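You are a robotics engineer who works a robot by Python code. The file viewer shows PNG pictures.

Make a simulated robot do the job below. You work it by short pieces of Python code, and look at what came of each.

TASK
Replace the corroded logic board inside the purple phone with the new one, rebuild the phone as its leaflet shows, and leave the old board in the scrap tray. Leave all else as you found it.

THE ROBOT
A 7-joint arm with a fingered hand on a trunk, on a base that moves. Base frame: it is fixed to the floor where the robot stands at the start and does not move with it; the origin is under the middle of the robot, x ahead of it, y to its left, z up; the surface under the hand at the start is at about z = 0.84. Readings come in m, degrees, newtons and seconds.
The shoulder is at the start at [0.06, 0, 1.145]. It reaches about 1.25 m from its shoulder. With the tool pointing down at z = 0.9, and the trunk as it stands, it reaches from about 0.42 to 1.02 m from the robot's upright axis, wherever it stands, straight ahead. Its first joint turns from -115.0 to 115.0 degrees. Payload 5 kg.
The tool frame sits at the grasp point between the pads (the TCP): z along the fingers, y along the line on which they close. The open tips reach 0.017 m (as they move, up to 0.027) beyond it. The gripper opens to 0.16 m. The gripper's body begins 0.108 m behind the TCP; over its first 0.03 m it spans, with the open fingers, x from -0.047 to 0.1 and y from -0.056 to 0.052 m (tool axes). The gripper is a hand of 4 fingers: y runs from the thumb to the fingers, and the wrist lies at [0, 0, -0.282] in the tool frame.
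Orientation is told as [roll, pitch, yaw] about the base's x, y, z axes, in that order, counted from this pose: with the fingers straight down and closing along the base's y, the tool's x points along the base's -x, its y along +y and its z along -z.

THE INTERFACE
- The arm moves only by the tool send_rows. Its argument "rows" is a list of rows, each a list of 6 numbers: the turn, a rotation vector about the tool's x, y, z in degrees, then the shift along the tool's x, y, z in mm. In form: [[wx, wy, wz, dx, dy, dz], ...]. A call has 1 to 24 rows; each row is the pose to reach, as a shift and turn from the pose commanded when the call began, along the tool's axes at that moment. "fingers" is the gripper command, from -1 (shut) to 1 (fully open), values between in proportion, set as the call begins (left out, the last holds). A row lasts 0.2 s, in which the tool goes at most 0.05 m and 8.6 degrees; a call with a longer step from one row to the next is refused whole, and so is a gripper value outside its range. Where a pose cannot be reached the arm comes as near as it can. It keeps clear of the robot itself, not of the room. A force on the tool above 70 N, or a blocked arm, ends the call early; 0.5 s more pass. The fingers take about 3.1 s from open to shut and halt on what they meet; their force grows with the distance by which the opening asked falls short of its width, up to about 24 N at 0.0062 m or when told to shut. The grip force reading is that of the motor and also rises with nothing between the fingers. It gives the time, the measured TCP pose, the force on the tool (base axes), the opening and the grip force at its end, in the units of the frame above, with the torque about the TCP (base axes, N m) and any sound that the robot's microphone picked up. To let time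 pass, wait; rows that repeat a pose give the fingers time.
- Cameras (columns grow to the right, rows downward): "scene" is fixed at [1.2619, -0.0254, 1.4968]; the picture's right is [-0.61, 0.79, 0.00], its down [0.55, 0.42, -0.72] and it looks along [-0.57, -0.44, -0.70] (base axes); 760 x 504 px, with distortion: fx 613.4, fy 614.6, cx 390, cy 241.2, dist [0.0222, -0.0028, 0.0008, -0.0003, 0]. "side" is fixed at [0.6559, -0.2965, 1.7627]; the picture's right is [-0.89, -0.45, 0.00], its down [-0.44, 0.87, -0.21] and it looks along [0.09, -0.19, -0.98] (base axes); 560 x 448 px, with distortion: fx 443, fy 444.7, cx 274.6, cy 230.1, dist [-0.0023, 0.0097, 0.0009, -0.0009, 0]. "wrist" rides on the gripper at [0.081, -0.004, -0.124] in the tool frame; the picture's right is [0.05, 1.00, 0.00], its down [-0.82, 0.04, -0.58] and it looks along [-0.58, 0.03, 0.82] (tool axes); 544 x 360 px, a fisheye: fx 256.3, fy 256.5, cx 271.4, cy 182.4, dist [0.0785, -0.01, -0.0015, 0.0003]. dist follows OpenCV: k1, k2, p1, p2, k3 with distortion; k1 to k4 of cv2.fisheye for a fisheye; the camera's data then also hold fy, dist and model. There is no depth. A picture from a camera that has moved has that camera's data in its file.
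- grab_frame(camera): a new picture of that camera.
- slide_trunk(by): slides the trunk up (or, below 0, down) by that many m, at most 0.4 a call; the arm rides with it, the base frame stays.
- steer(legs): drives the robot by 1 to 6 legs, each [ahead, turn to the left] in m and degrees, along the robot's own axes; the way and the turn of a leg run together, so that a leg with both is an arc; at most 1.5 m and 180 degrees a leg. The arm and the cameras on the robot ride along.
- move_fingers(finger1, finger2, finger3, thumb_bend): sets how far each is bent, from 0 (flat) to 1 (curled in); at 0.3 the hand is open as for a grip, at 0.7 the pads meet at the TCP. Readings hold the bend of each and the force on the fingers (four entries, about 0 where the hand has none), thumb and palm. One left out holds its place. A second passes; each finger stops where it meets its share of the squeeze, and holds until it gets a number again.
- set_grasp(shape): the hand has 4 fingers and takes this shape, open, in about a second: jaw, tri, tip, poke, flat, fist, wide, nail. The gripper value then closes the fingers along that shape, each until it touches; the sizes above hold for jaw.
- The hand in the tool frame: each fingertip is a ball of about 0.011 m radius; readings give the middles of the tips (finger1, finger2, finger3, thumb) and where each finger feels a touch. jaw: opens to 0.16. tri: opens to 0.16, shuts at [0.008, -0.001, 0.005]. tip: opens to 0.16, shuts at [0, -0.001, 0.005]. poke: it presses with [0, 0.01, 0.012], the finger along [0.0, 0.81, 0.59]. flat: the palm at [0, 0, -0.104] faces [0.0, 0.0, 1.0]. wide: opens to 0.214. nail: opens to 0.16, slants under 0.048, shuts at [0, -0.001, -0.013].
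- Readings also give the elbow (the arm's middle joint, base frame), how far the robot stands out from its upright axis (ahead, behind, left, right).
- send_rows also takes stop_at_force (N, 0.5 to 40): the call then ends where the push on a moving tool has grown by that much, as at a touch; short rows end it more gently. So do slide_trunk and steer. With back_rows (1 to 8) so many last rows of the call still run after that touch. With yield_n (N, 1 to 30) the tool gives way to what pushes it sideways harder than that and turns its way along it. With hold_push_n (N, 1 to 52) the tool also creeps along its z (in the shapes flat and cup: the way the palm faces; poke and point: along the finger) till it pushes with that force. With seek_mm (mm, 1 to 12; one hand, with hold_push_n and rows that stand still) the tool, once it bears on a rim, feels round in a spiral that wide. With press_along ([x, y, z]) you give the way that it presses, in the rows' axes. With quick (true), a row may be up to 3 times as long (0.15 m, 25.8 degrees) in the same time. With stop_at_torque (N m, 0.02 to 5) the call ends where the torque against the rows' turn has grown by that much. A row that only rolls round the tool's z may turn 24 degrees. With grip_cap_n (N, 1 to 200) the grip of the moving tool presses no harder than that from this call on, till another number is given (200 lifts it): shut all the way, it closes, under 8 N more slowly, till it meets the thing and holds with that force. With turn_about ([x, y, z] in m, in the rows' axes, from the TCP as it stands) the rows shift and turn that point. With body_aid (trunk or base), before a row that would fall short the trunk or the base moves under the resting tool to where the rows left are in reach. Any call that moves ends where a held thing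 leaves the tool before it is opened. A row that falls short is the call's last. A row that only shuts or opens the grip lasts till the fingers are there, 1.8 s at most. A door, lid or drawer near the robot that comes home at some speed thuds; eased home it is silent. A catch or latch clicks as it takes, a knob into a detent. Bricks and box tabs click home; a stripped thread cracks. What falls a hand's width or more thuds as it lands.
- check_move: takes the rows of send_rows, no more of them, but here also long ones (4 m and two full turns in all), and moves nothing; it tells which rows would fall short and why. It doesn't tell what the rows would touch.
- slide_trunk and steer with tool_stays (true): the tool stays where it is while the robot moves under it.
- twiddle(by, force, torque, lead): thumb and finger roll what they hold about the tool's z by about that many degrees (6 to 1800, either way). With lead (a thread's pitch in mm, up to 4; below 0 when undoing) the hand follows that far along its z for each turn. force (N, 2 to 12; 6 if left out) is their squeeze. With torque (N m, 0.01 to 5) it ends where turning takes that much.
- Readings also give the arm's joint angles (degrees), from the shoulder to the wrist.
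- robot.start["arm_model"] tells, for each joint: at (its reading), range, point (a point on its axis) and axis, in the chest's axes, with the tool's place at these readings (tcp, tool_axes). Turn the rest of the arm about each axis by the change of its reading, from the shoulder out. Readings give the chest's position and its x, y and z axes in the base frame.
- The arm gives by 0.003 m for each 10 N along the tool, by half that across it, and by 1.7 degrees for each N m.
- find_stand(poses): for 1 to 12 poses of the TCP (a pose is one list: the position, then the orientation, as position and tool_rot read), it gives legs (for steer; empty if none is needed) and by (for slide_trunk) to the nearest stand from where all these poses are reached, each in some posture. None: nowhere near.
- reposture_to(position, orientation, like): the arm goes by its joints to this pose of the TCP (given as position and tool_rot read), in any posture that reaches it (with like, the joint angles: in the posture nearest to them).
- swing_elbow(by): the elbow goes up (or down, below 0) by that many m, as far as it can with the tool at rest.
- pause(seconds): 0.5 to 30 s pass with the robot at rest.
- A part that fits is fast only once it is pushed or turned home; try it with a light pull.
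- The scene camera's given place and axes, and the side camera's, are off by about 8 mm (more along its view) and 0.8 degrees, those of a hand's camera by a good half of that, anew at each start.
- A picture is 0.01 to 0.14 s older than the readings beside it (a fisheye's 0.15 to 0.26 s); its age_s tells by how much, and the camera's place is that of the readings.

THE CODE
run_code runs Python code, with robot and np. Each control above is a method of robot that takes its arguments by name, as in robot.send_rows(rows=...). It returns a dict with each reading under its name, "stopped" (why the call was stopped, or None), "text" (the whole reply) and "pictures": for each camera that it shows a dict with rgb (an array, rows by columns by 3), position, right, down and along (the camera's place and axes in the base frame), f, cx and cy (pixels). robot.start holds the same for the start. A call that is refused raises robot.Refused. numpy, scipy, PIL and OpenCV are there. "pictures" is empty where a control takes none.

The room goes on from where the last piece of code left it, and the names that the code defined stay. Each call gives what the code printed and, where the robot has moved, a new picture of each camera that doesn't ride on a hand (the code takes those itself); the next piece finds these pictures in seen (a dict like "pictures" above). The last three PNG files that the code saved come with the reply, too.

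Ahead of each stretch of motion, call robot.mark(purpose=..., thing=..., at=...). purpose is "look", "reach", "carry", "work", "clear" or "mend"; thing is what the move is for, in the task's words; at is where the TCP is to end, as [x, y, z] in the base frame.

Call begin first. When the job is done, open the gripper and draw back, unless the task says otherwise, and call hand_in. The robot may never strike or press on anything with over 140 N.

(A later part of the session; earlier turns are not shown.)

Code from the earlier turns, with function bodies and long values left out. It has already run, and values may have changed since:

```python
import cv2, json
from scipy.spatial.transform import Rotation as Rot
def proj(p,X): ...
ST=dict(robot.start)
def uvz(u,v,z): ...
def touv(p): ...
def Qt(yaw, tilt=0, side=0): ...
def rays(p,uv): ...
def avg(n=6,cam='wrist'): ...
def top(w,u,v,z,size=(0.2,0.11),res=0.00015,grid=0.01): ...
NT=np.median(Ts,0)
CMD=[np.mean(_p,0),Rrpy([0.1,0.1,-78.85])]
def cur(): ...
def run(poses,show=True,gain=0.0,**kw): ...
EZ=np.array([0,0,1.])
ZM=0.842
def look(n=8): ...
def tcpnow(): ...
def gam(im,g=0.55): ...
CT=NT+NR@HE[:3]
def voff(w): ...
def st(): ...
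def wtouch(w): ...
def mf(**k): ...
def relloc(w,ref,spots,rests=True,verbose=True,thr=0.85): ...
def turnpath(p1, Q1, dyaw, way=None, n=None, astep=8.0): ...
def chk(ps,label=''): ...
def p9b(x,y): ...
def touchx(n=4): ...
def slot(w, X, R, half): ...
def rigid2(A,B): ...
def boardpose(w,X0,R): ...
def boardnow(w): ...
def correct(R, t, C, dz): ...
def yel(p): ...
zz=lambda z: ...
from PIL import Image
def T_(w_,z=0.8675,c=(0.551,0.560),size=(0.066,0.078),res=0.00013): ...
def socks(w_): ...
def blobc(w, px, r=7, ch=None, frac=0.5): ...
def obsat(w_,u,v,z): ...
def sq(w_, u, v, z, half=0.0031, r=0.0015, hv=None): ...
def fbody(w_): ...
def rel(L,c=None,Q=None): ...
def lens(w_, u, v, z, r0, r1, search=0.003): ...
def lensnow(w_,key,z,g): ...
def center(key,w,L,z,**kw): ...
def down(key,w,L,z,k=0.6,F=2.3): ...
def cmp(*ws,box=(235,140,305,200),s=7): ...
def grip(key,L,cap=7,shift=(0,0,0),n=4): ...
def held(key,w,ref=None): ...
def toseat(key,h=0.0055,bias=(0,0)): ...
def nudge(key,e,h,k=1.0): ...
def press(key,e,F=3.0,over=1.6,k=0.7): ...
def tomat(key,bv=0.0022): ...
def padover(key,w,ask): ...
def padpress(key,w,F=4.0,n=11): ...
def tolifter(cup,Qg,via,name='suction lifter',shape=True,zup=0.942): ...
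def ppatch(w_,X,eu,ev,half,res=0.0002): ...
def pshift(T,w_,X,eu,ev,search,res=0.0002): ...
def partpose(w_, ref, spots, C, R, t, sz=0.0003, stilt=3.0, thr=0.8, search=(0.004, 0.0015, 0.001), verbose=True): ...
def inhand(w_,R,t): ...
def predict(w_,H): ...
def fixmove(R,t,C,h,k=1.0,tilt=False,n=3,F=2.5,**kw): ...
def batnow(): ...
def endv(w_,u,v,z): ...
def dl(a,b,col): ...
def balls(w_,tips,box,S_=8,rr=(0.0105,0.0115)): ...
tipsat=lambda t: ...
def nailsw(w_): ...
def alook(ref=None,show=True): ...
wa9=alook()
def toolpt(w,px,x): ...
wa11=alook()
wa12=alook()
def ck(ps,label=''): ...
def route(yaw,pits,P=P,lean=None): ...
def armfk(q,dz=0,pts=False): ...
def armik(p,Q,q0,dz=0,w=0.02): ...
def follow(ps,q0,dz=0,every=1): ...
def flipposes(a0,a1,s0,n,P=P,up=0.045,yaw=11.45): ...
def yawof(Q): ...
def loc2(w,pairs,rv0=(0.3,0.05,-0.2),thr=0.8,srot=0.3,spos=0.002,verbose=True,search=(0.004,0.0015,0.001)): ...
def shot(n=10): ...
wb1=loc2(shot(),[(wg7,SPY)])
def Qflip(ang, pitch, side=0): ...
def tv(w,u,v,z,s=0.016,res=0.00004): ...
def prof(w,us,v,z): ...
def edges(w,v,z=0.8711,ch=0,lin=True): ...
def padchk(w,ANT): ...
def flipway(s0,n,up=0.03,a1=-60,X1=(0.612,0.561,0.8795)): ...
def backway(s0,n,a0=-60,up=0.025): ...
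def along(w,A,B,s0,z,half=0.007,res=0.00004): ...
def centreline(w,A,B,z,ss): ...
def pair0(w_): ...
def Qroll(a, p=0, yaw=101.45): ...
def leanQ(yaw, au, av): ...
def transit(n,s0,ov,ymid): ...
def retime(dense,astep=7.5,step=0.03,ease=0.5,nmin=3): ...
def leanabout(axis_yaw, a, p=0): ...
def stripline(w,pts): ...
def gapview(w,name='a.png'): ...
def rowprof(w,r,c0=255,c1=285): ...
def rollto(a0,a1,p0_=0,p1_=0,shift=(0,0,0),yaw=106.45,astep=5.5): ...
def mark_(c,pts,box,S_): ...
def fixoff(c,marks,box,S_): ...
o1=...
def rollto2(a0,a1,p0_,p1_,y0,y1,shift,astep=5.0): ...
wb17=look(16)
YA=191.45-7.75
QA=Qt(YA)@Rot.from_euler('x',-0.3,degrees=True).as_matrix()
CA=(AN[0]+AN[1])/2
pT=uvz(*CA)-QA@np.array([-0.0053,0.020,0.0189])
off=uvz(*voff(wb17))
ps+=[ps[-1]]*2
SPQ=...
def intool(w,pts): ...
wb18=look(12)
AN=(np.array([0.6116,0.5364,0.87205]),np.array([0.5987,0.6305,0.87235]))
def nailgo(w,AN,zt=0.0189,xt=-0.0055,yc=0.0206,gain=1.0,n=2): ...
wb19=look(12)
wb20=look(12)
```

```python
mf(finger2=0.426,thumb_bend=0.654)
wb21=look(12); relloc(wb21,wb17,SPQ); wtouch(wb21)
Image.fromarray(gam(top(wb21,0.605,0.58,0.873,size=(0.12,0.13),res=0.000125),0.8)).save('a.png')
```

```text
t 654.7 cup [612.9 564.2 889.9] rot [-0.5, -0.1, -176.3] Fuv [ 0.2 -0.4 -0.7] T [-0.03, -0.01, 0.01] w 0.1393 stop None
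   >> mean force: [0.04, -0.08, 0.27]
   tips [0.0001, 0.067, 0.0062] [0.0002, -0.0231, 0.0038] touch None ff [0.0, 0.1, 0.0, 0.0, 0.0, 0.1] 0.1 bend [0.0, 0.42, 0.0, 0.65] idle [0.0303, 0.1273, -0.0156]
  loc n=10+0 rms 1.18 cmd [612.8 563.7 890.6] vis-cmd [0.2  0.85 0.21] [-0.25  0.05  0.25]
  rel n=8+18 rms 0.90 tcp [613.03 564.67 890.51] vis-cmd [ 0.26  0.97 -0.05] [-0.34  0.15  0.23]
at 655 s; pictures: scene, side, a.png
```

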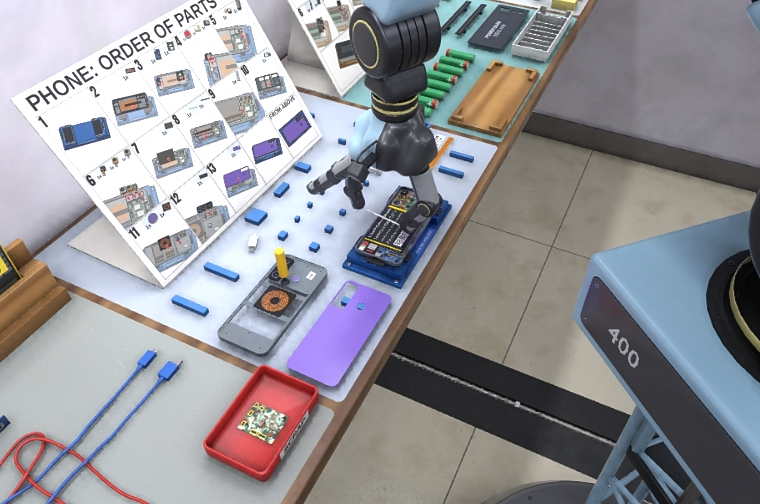

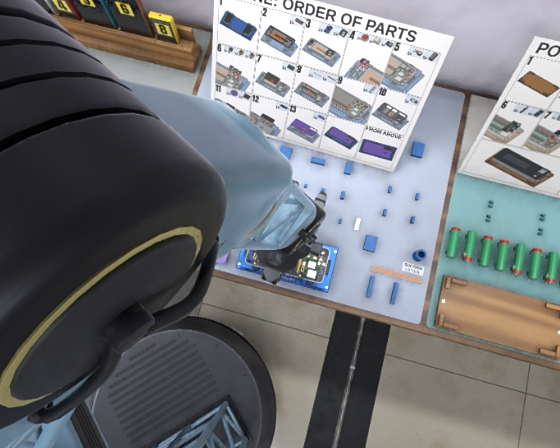

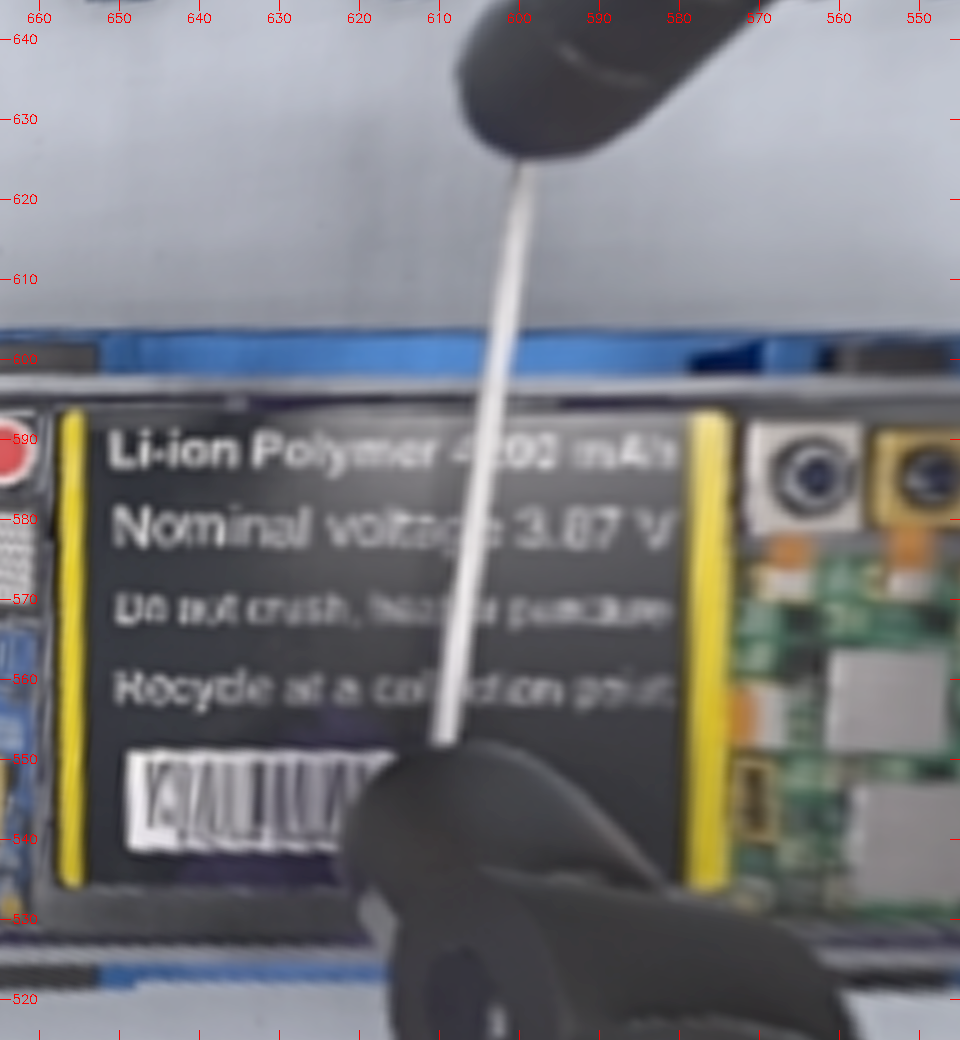

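```python
mf(finger2=0.429,thumb_bend=0.659)
wb22=look(12); relloc(wb22,wb17,SPQ); wtouch(wb22)
sc4=avg(24,'scene')
Image.fromarray(mark_(sc4,[],(340,190,440,250),15)).save('a.png')
```

```text
t 655.6 cup [612.9 564.2 889.9] rot [-0.5, -0.1, -176.3] Fuv [0.3 0.5 0.2] T [-0.04, -0.04, 0.02] w 0.1392 stop None
   >> mean force: [0.14, 0.11, -0.12]
   tips [0.0001, 0.067, 0.0062] [0.0002, -0.0231, 0.0038] touch None ff [0.0, 0.1, 0.1, 0.0, 0.1, 0.0] 0.0 bend [0.0, 0.42, 0.0, 0.65] idle [0.0303, 0.1273, -0.0156]
  loc n=10+0 rms 1.19 cmd [612.8 563.7 890.6] vis-cmd [0.2  0.85 0.23] [-0.25  0.05  0.25]
  rel n=8+18 rms 0.89 tcp [613.03 564.67 890.52] vis-cmd [ 0.27  0.97 -0.04] [-0.34  0.15  0.23]
at 656 s; pictures: scene, side, a.png
```

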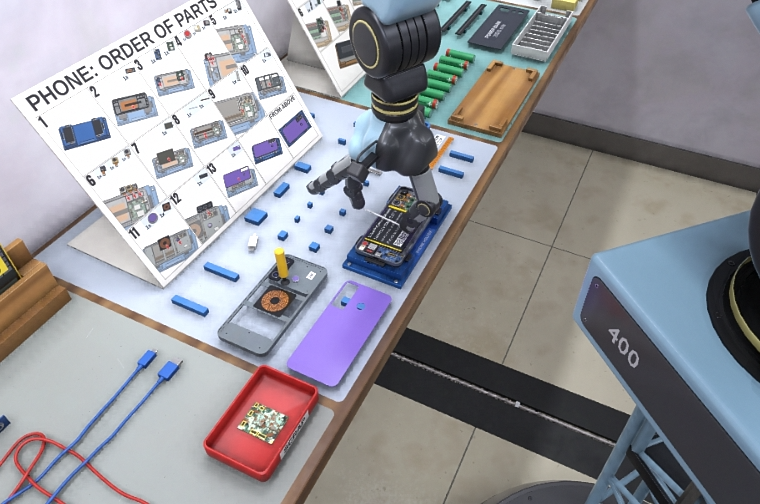

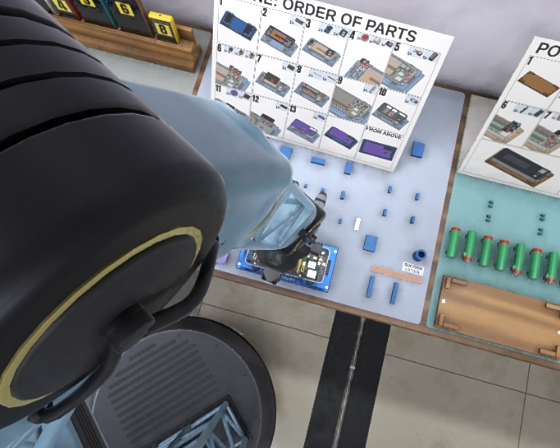

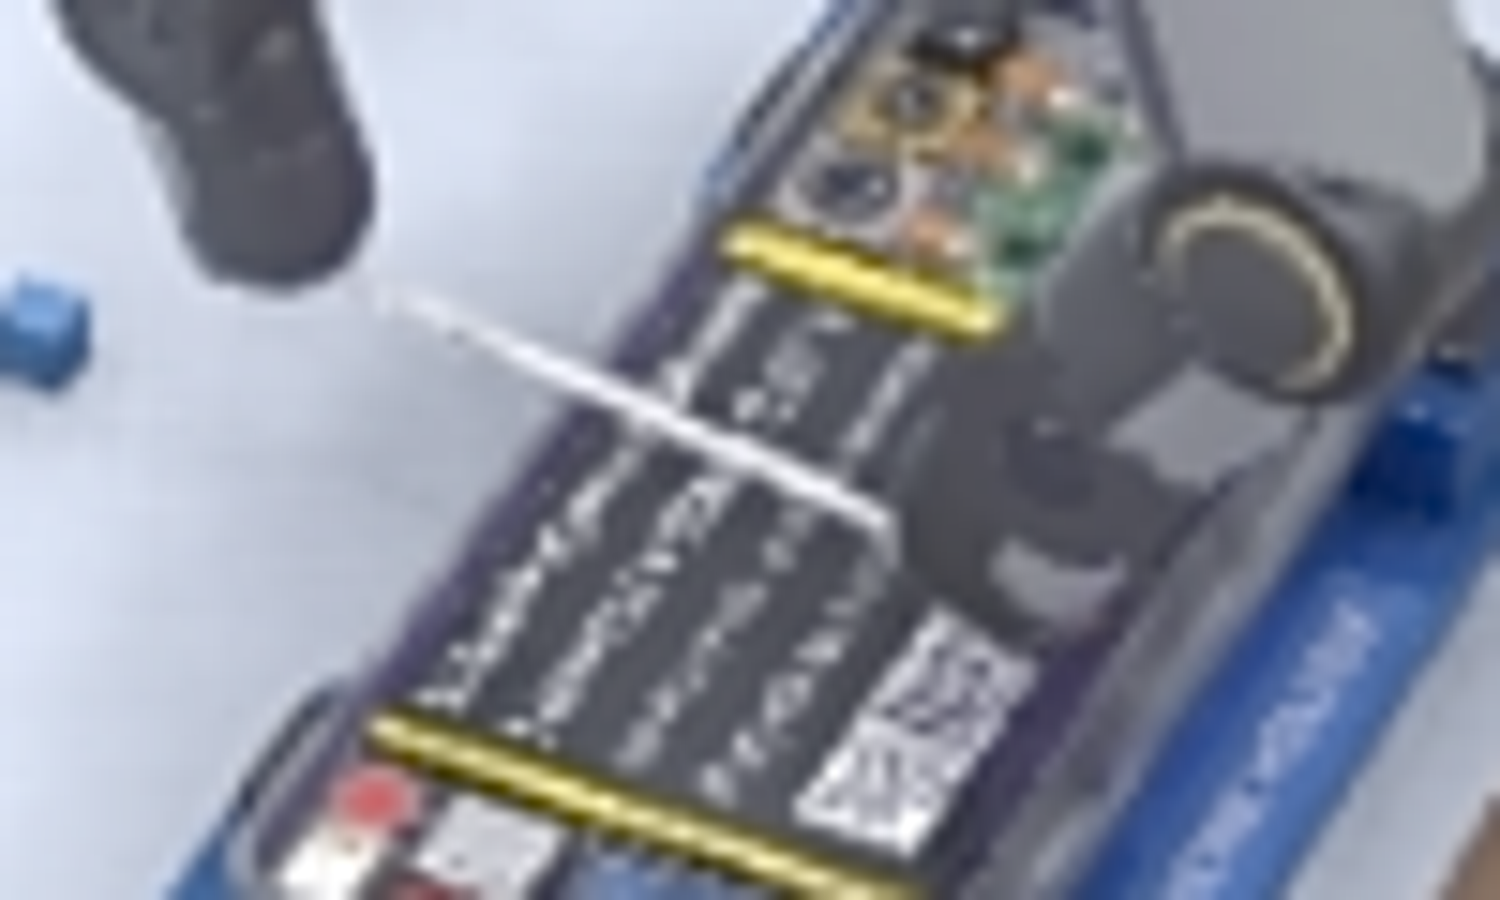

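```python
mf(finger2=0.436,thumb_bend=0.665)
wb22=look(12); relloc(wb22,wb17,SPQ); wtouch(wb22)
cmp(wb21,wb22,box=(215,150,395,200),s=4)
```

```text
t 656.5 cup [612.9 564.2 889.9] rot [-0.5, -0.1, -176.3] Fuv [-0.5 -0.2  0.2] T [0.02, -0.01, 0.02] w 0.137 stop None
   >> mean force: [0.43, 0.05, 0.09]
   tips [-0.0001, 0.0648, 0.0057] [-0.0009, -0.0219, 0.0045] touch None ff [0.0, 0.1, 0.0, 0.1, 0.0, 0.0] 0.1 bend [0.0, 0.43, 0.0, 0.66] idle [0.0303, 0.1273, -0.0156]
  loc n=10+0 rms 1.22 cmd [612.8 563.7 890.6] vis-cmd [0.19 0.86 0.23] [-0.25  0.05  0.25]
  rel n=8+18 rms 0.89 tcp [613.03 564.68 890.51] vis-cmd [ 0.26  0.97 -0.04] [-0.34  0.14  0.23]
at 657 s; pictures: scene, side, a.png
```

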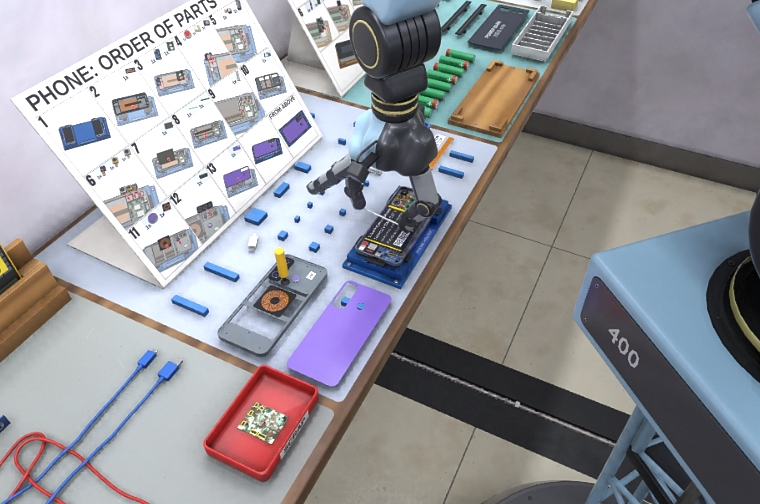

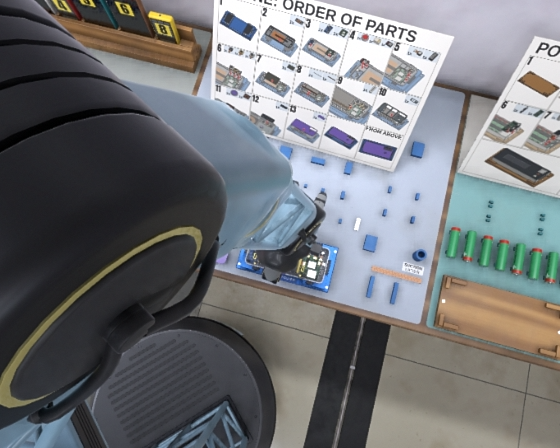

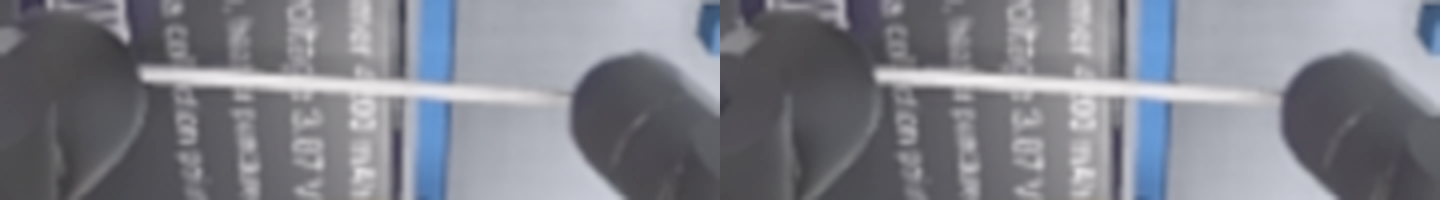

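```python
def striprow(w,cols,r0=155,r1=185):
    out=[]
    for c_ in cols:
        p=cv2.resize(w['rgb'][r0:r1,c_-2:c_+3].astype(np.float32).min(2).mean(1)[:,None],(1,(r1-r0)*10),interpolation=cv2.INTER_CUBIC)[:,0]
        k=np.argmax(np.convolve(p,np.ones(30)/30,'same')-0.5*np.roll(np.convolve(p,np.ones(20)/20,'same'),45)-0.5*np.roll(np.convolve(p,np.ones(20)/20,'same'),-45)); pk=p[k]; bl=p[max(0,k-55):max(1,k-35)].mean(); br=p[k+35:k+55].mean(); i=k;j=k
        while i>0 and p[i]>(pk+bl)/2: i-=1
        while j<len(p)-1 and p[j]>(pk+br)/2: j+=1
        out.append(r0-0.45+(i+j)/20)
    return np.array(out)
cols=np.arange(258,352,3)
for nm,w_ in (('wa9',wa9),('wa11',wa11),('wa12',wa12),('wb1',wb1),('wb20',wb20),('wb22',wb22)):
    r_=striprow(w_,cols,162,182); ok=np.ones(len(cols),bool)
    for it in range(4):
        c=np.polyfit(cols[ok],r_[ok],1); e=r_-np.polyval(c,cols); ok=np.abs(e)<max(0.3,1.5*np.std(e[ok]))
    pv,Qv=w_['vis']; o=Qv.T@(w_['position']-pv); res=[]
    for cc in (240,372):
        d=Qv.T@np.ravel(rays(w_,np.array([[cc,np.polyval(c,cc)]]))); res.append(((o+d*(0.018-o[2])/d[2])*1000).round(1))
    print(nm,ok.sum(),'at z=18:',res)
print(CT,NT)
sc5=avg(24,'scene')
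im=mark_(sc5,[],(340,190,440,250),15)
for X in [(0.5987,0.6305,0.8733),(0.6116,0.5364,0.873)]:
    q=(proj(sc5,uvz(*X))[0]+o1-(340,190)+0.5)*15; cv2.circle(im,tuple(q.astype(int)),4,(255,0,0),-1)
pv,Qv=wb22['vis']
for tp_,r_ in ((ST['fingertips'][1],0.0098),(ST['fingertips'][3],0.0124)):
    X=pv+Qv@np.array(tp_); q=(proj(sc5,X)[0]+o1-(340,190)+0.5)*15; cv2.circle(im,tuple(q.astype(int)),int(r_/np.linalg.norm(X-sc5['position'])*613*15),(255,255,0),1)
Image.fromarray(im).save('a.png')
```

```text
wa9 21 at z=18: [array([ -5.7, -18.5,  18. ]), array([-5. , 72.8, 18. ])]
wa11 19 at z=18: [array([ -7.7, -18.5,  18. ]), array([ 4.5, 70.1, 18. ])]
wa12 24 at z=18: [array([ -6.4, -18.5,  18. ]), array([-8.4, 73.8, 18. ])]
code370:5: RuntimeWarning: Mean of empty slice.
  k=np.argmax(np.convolve(p,np.ones(30)/30,'same')-0.5*np.roll(np.convolve(p,np.ones(20)/20,'same'),45)-0.5*np.roll(np.convolve(p,np.ones(20)/20,'same'),-45)); pk=p[k]; bl=p[max(0,k-55):max(1,k-35)].mean(); br=p[k+35:k+55].mean(); i=k;j=k
numpy/_core/_methods.py:144: RuntimeWarning: invalid value encountered in divide
  ret = ret.dtype.type(ret / rcount)
wb1 26 at z=18: [array([ -6.5, -18.5,  18. ]), array([-7.2, 73.5, 18. ])]
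wb20 32 at z=18: [array([ -5.1, -18.4,  18. ]), array([-5.8, 73.1, 18. ])]
wb22 30 at z=18: [array([ -5.3, -18.5,  18. ]), array([-5.9, 73.1, 18. ])]
[ 0.085  -0.0027 -0.1261] [ 0.0817 -0.0046 -0.1245]
at 657 s; pictures: a.png
```

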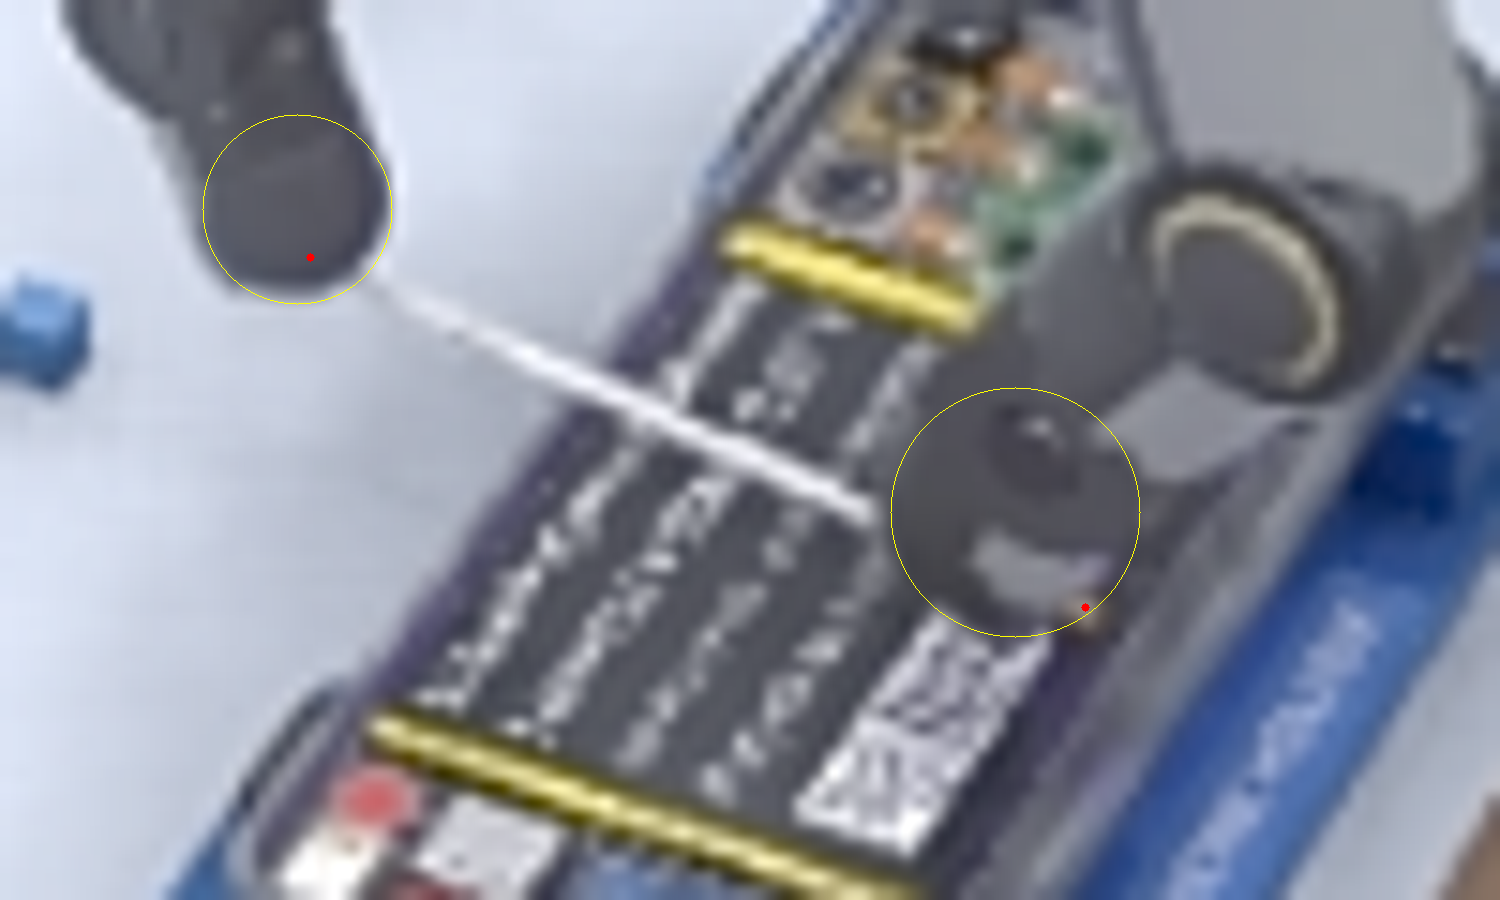

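```python
print(ZM)
mf(finger2=0.40,thumb_bend=0.612)
run(rel([(0.2,-0.4,-1.2)]*3),stop_at_force=2.5); st()
wb23=look(12); relloc(wb23,wb17,SPQ); print(intool(wb23,AN))
sc6=avg(24,'scene'); Image.fromarray(mark_(sc6,[],(340,190,440,250),15)).save('a.png')
```

```text
0.842
t 657.4 cup [612.9 564.2 889.9] rot [-0.5, -0.1, -176.3] Fuv [-0.6  0.1  0.7] T [-0.01, -0.05, 0.03] w 0.1467 stop None
   >> mean force: [0.16, -0.18, 0.16]
   tips [0.0002, 0.0704, 0.0057] [0.0002, -0.0311, 0.0041] touch None ff [0.0, 0.1, 0.1, 0.0, 0.0, 0.1] 0.0 bend [0.0, 0.4, 0.0, 0.61] idle [0.0303, 0.1273, -0.0156]
t 658.2 cup [612.4 563.4 889.2] rot [-0.5, -0.1, -176.3] Fuv [-0.7 -0.6  0.5] T [-0.02, -0.02, 0.02] w 0.1467 stop None
   >> mean force: [-0.09, 0.02, -0.07]
   meas-cmd [-0.5  0.1 -0.2]
   tips [0.0002, 0.0704, 0.0057] [0.0002, -0.0311, 0.0041] touch None ff [0.0, 0.0, 0.0, 0.0, 0.1, 0.1] 0.1 bend [0.0, 0.4, 0.0, 0.61] idle [0.0303, 0.1273, -0.0156]
  loc n=10+0 rms 1.16 cmd [613.  563.3 889.4] vis-cmd [-0.33  0.3   0.18] [-0.26  0.06  0.24]
  rel n=8+18 rms 0.93 tcp [612.67 563.69 889.41] vis-cmd [-0.3   0.38  0.05] [-0.32  0.13  0.24]
[array([ -4.75, -26.78,  17.53]), array([-4.63, 68.2 , 16.67])]
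at 658 s; pictures: scene, side, a.png
```

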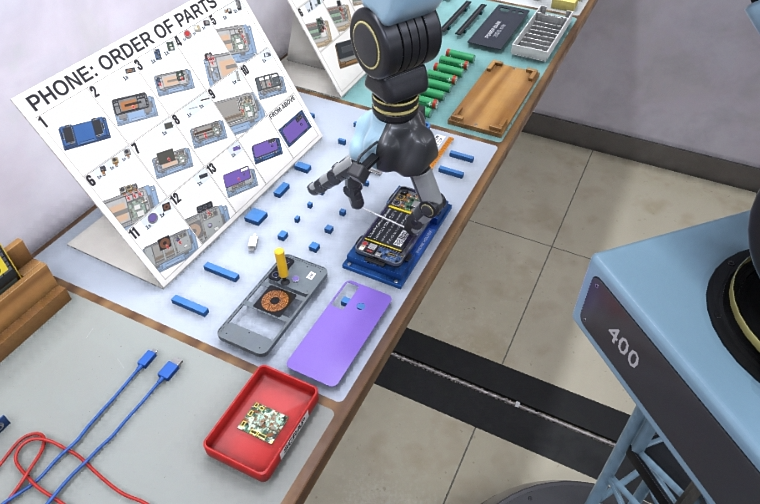

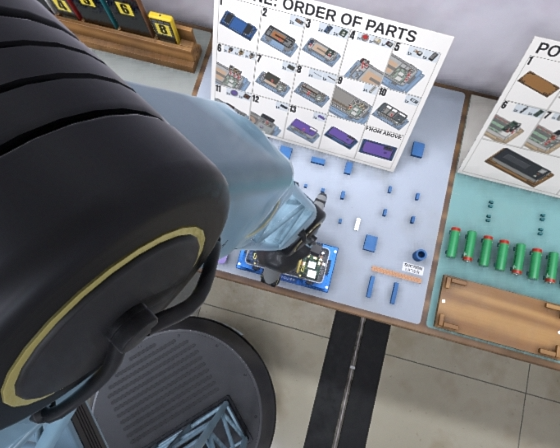

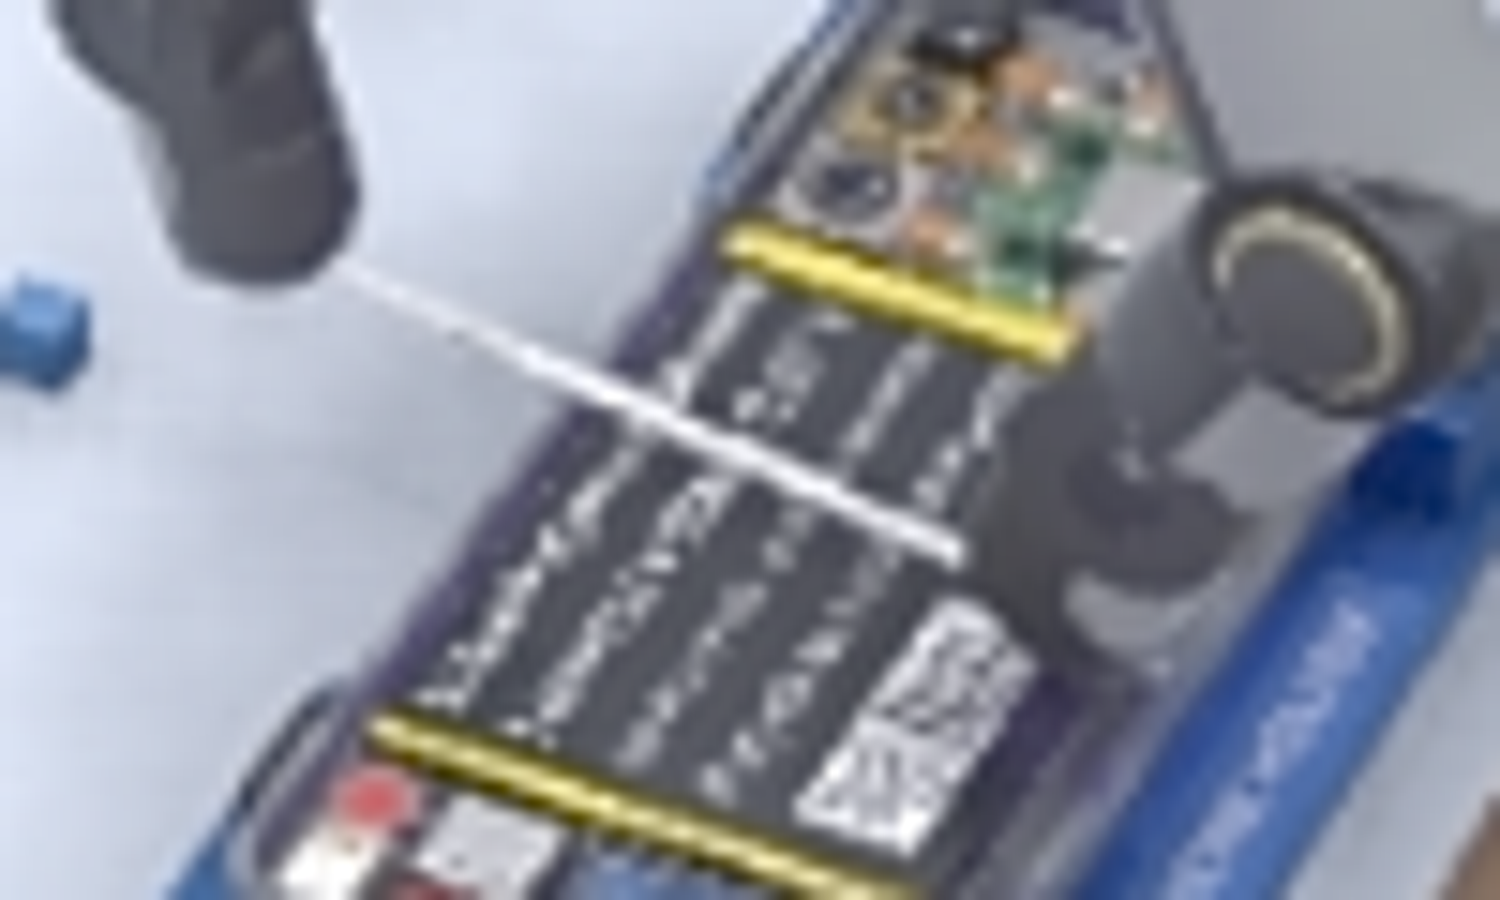

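```python
run(rel([(0.7,0.1,-0.1)]*3),stop_at_force=2.5)
wb24=look(12); relloc(wb24,wb17,SPQ); T=intool(wb24,AN); print(T)
ok=all(-6.6<t[0]<-5.0 for t in T) and 16.7<T[0][2]<17.9 and 16.0<T[1][2]<17.3
print(ok)
if ok:
    mf(finger2=0.428,thumb_bend=0.657)
    wb25=look(12); relloc(wb25,wb17,SPQ); wtouch(wb25)
    sc6=avg(24,'scene'); Image.fromarray(mark_(sc6,[],(340,190,440,250),15)).save('a.png')
```

```text
t 659.0 cup [612.9 563.2 890.4] rot [-0.5, -0.1, -176.3] Fuv [-0.5 -0.1 -0.7] T [0.0, -0.01, 0.0] w 0.1467 stop None
   >> mean force: [0.32, -0.11, -0.06]
   meas-cmd [-0.8 -0.2  1.1]
  loc n=11+0 rms 1.17 cmd [613.7 563.4 889.3] vis-cmd [ 0.42 -0.17  1.18] [-0.3   0.08  0.25]
  rel n=9+18 rms 1.08 tcp [614.14 563.34 890.28] vis-cmd [ 0.47 -0.06  1.02] [-0.35  0.16  0.24]
[array([ -6.15, -26.24,  18.39]), array([-6.03, 68.73, 17.58])]
False
at 659 s; pictures: scene, side
```

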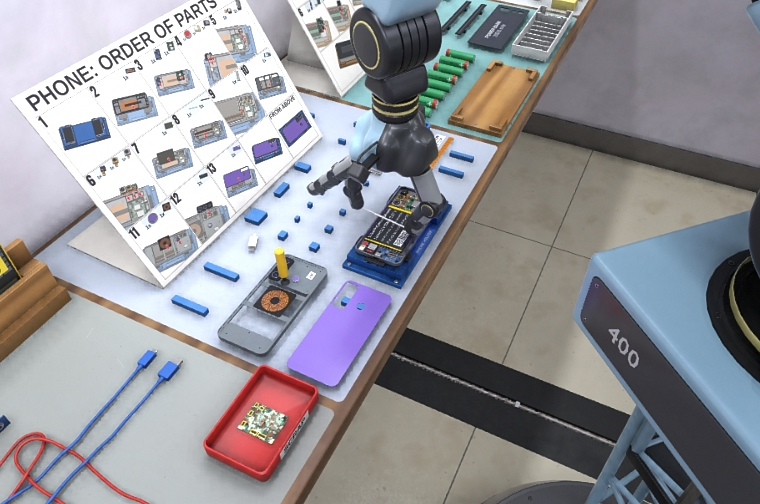

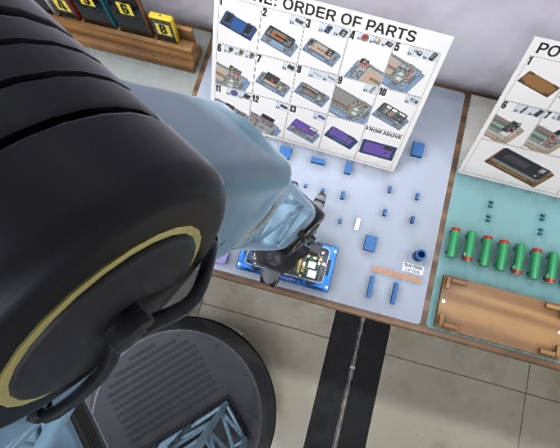

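```python
run(rel([(-0.1,0,-0.8)]*3),stop_at_force=2.5)
wb24=look(12); relloc(wb24,wb17,SPQ); T=intool(wb24,AN); print(T)
ok=all(-6.6<t[0]<-4.9 for t in T) and 16.7<T[0][2]<17.9 and 15.9<T[1][2]<17.3
print(ok)
if ok:
    mf(finger2=0.428,thumb_bend=0.657)
    wb25=look(12); relloc(wb25,wb17,SPQ); wtouch(wb25)
    sc6=avg(24,'scene'); Image.fromarray(mark_(sc6,[],(340,190,440,250),15)).save('a.png')
```

```text
t 659.8 cup [612.9 564.  889.1] rot [-0.5, -0.1, -176.4] Fuv [-0.4  0.6  0.2] T [0.02, -0.07, -0.03] w 0.1467 stop None
   >> mean force: [-0.02, 0.06, -0.28]
   meas-cmd [-0.6  0.6  0.6]
  loc n=11+0 rms 1.20 cmd [613.6 563.4 888.5] vis-cmd [0.5  1.15 0.79] [-0.24  0.05  0.29]
  rel n=9+17 rms 0.99 tcp [614.19 564.7  888.94] vis-cmd [0.63 1.29 0.48] [-0.33  0.16  0.24]
[array([ -6.39, -27.58,  17.07]), array([-6.28, 67.4 , 16.22])]
True
t 661.1 cup [613.2 564.1 889. ] rot [-0.5, -0.1, -176.3] Fuv [-0.2  0.8 -0.5] T [-0.02, 0.01, -0.01] w 0.1385 stop None
   >> mean force: [-0.21, -0.13, 0.32]
   tips [0.0, 0.069, 0.0067] [-0.0003, -0.024, 0.0037] touch [None, [-0.0048, 0.0729, 0.0179], None, [-0.0042, -0.0248, 0.019]] ff [0.0, 3.2, 0.1, 0.1, 3.2, 0.0] 2.7 bend [0.0, 0.41, 0.0, 0.65] idle [0.0303, 0.1273, -0.0156]
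  loc n=11+0 rms 1.19 cmd [613.6 563.4 888.5] vis-cmd [-0.21  0.84  0.6 ] [-0.23  0.04  0.27]
  rel n=9+18 rms 0.89 tcp [613.48 564.36 888.69] vis-cmd [-0.09  0.95  0.24] [-0.35  0.16  0.23]
    contact [598.7 635.8 870.4]
    contact [612.7 539.1 869.8]
at 661 s; pictures: scene, side, a.png
```

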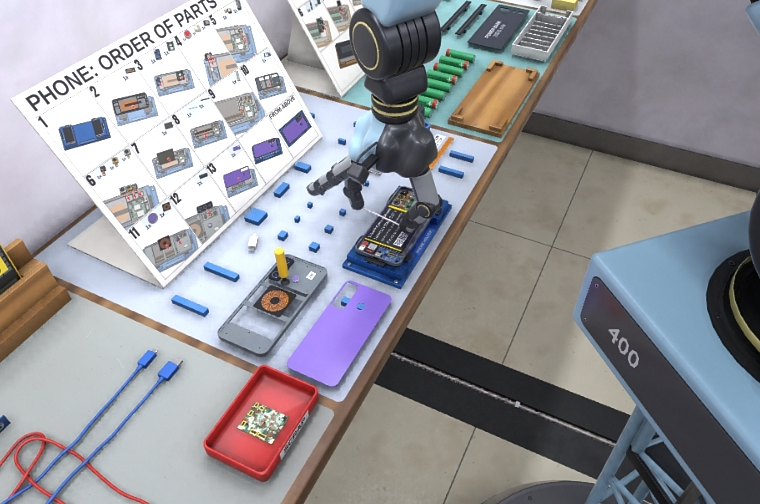

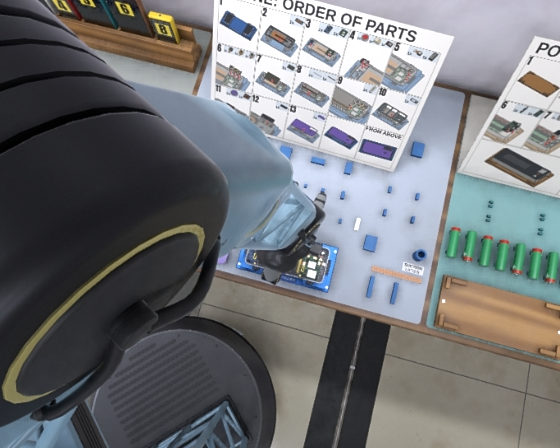

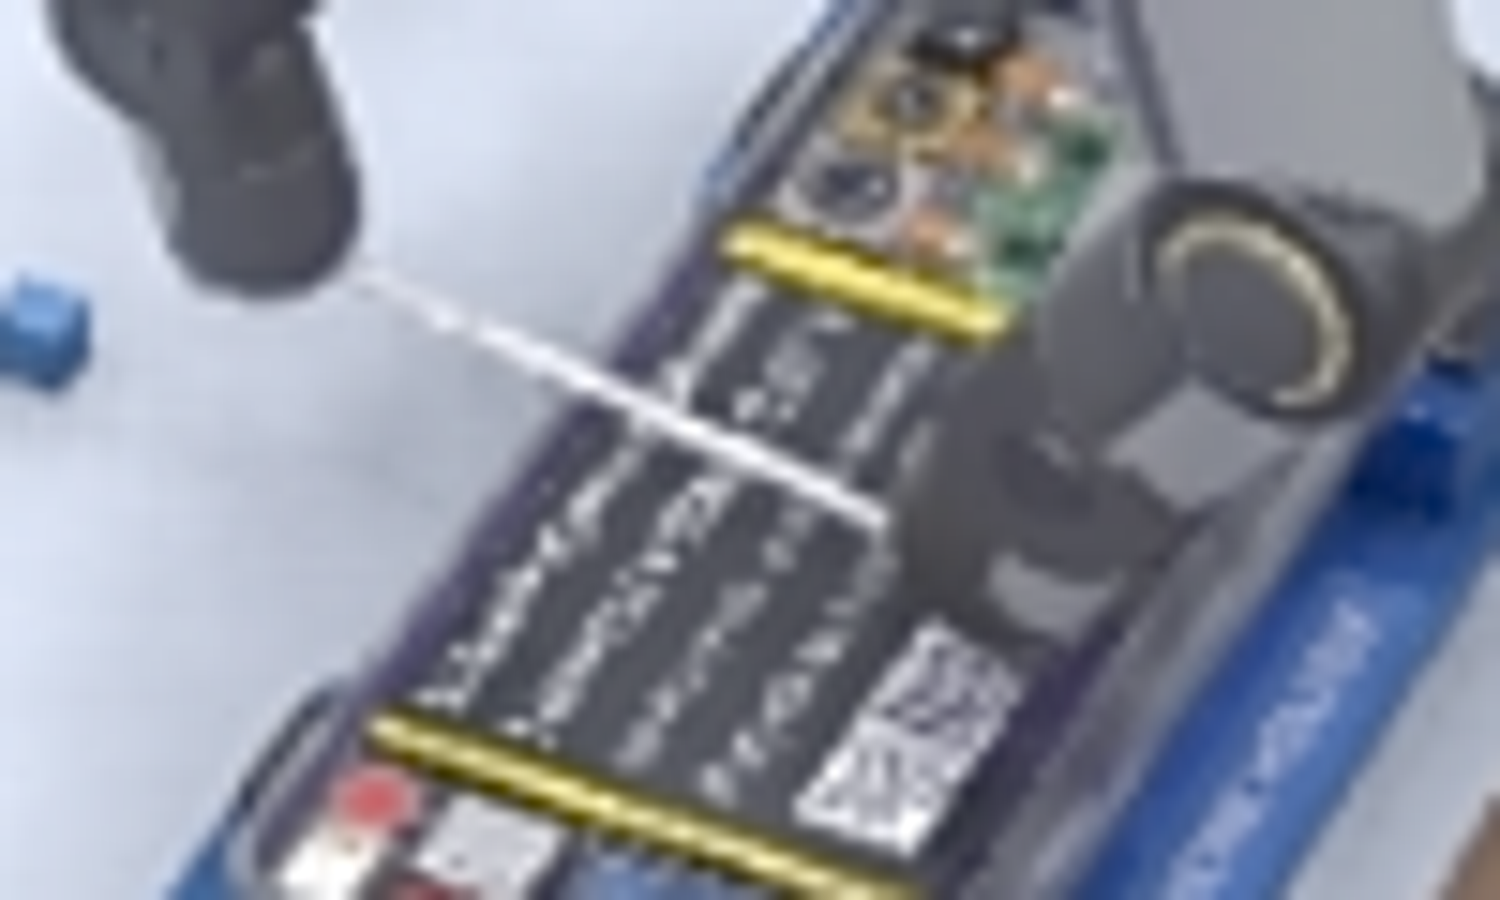

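```python
TL=[]
def tl():
    t=ST.get('touch')
    if t and t[1] and t[3]: TL.append((np.array(t[1]),np.array(t[3]),ST['fingertips'][1][1],ST['fingertips'][3][1]))
tl()
c=tcpnow(); Qc=cur()[1]
QS=Rot.from_rotvec(np.radians(101.45-183.7)*EZ).as_matrix()@Qc; print(yawof(QS),touv(QS[:,1]))
tgt=uvz(0.6375,0.5343,0.8925)
robot.mark(purpose='carry',thing='antenna',at=list(uvz(0.6375,0.5353,0.887)))
up=rel([(0,0,1),(0,0,3),(0,0,6),(0,0,9)])
CM0=[x.copy() for x in CMD]; CMD[:]=[up[-1][0],Qc]
tp=turnpath(tgt,QS,-82.25,way=[uvz(0.617,0.562,0.901),uvz(0.636,0.538,0.900)],astep=6.0); CMD[:]=CM0
ps=up+tp+[tp[-1]]*3; print(len(ps)); r=chk(ps); assert 'every row' in r['text']
run(ps); st(); tl()
wb26=look(12); wtouch(wb26)
Image.fromarray(gam(wb26['rgb'],0.7)).crop((120,60,480,240)).resize((1440,720),Image.LANCZOS).save('full.png')
Image.fromarray(gam(top(wb26,0.612,0.555,0.8711,size=(0.19,0.09),res=0.000125),0.8)).save('a.png')
```

```text
101.08201640964319 [-0.9999 -0.0064 -0.0113]
23
 every row is in reach
t 665.8 cup [635.6 534.4 891.6] rot [-0.9, 0.1, 101.3] Fuv [-0.1  0.6  0.8] T [0.0, 0.02, -0.01] w 0.1386 stop None
   >> mean force: [0.03, 0.06, -0.11]
   meas-cmd [-1.9  0.1 -0.9]
   tips [0.0, 0.069, 0.0067] [-0.0005, -0.022, 0.0053] touch [None, [-0.0048, 0.0733, 0.0186], None, [-0.0052, -0.0252, 0.0189]] ff [0.1, 3.6, 0.0, 0.1, 3.7, 0.0] 4.2 bend [0.0, 0.41, 0.0, 0.66] idle [0.0303, 0.1273, -0.0156]
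  loc n=1+0 rms 0.07 cmd [637.5 534.3 892.5] vis-cmd [-0.91  1.21 -0.26] [-0.06 -0.2   0.16]
    contact [563.6 530.5 872.6]
    contact [662.1 530.4 873.7]
at 666 s; pictures: scene, side, full.png, a.png
```

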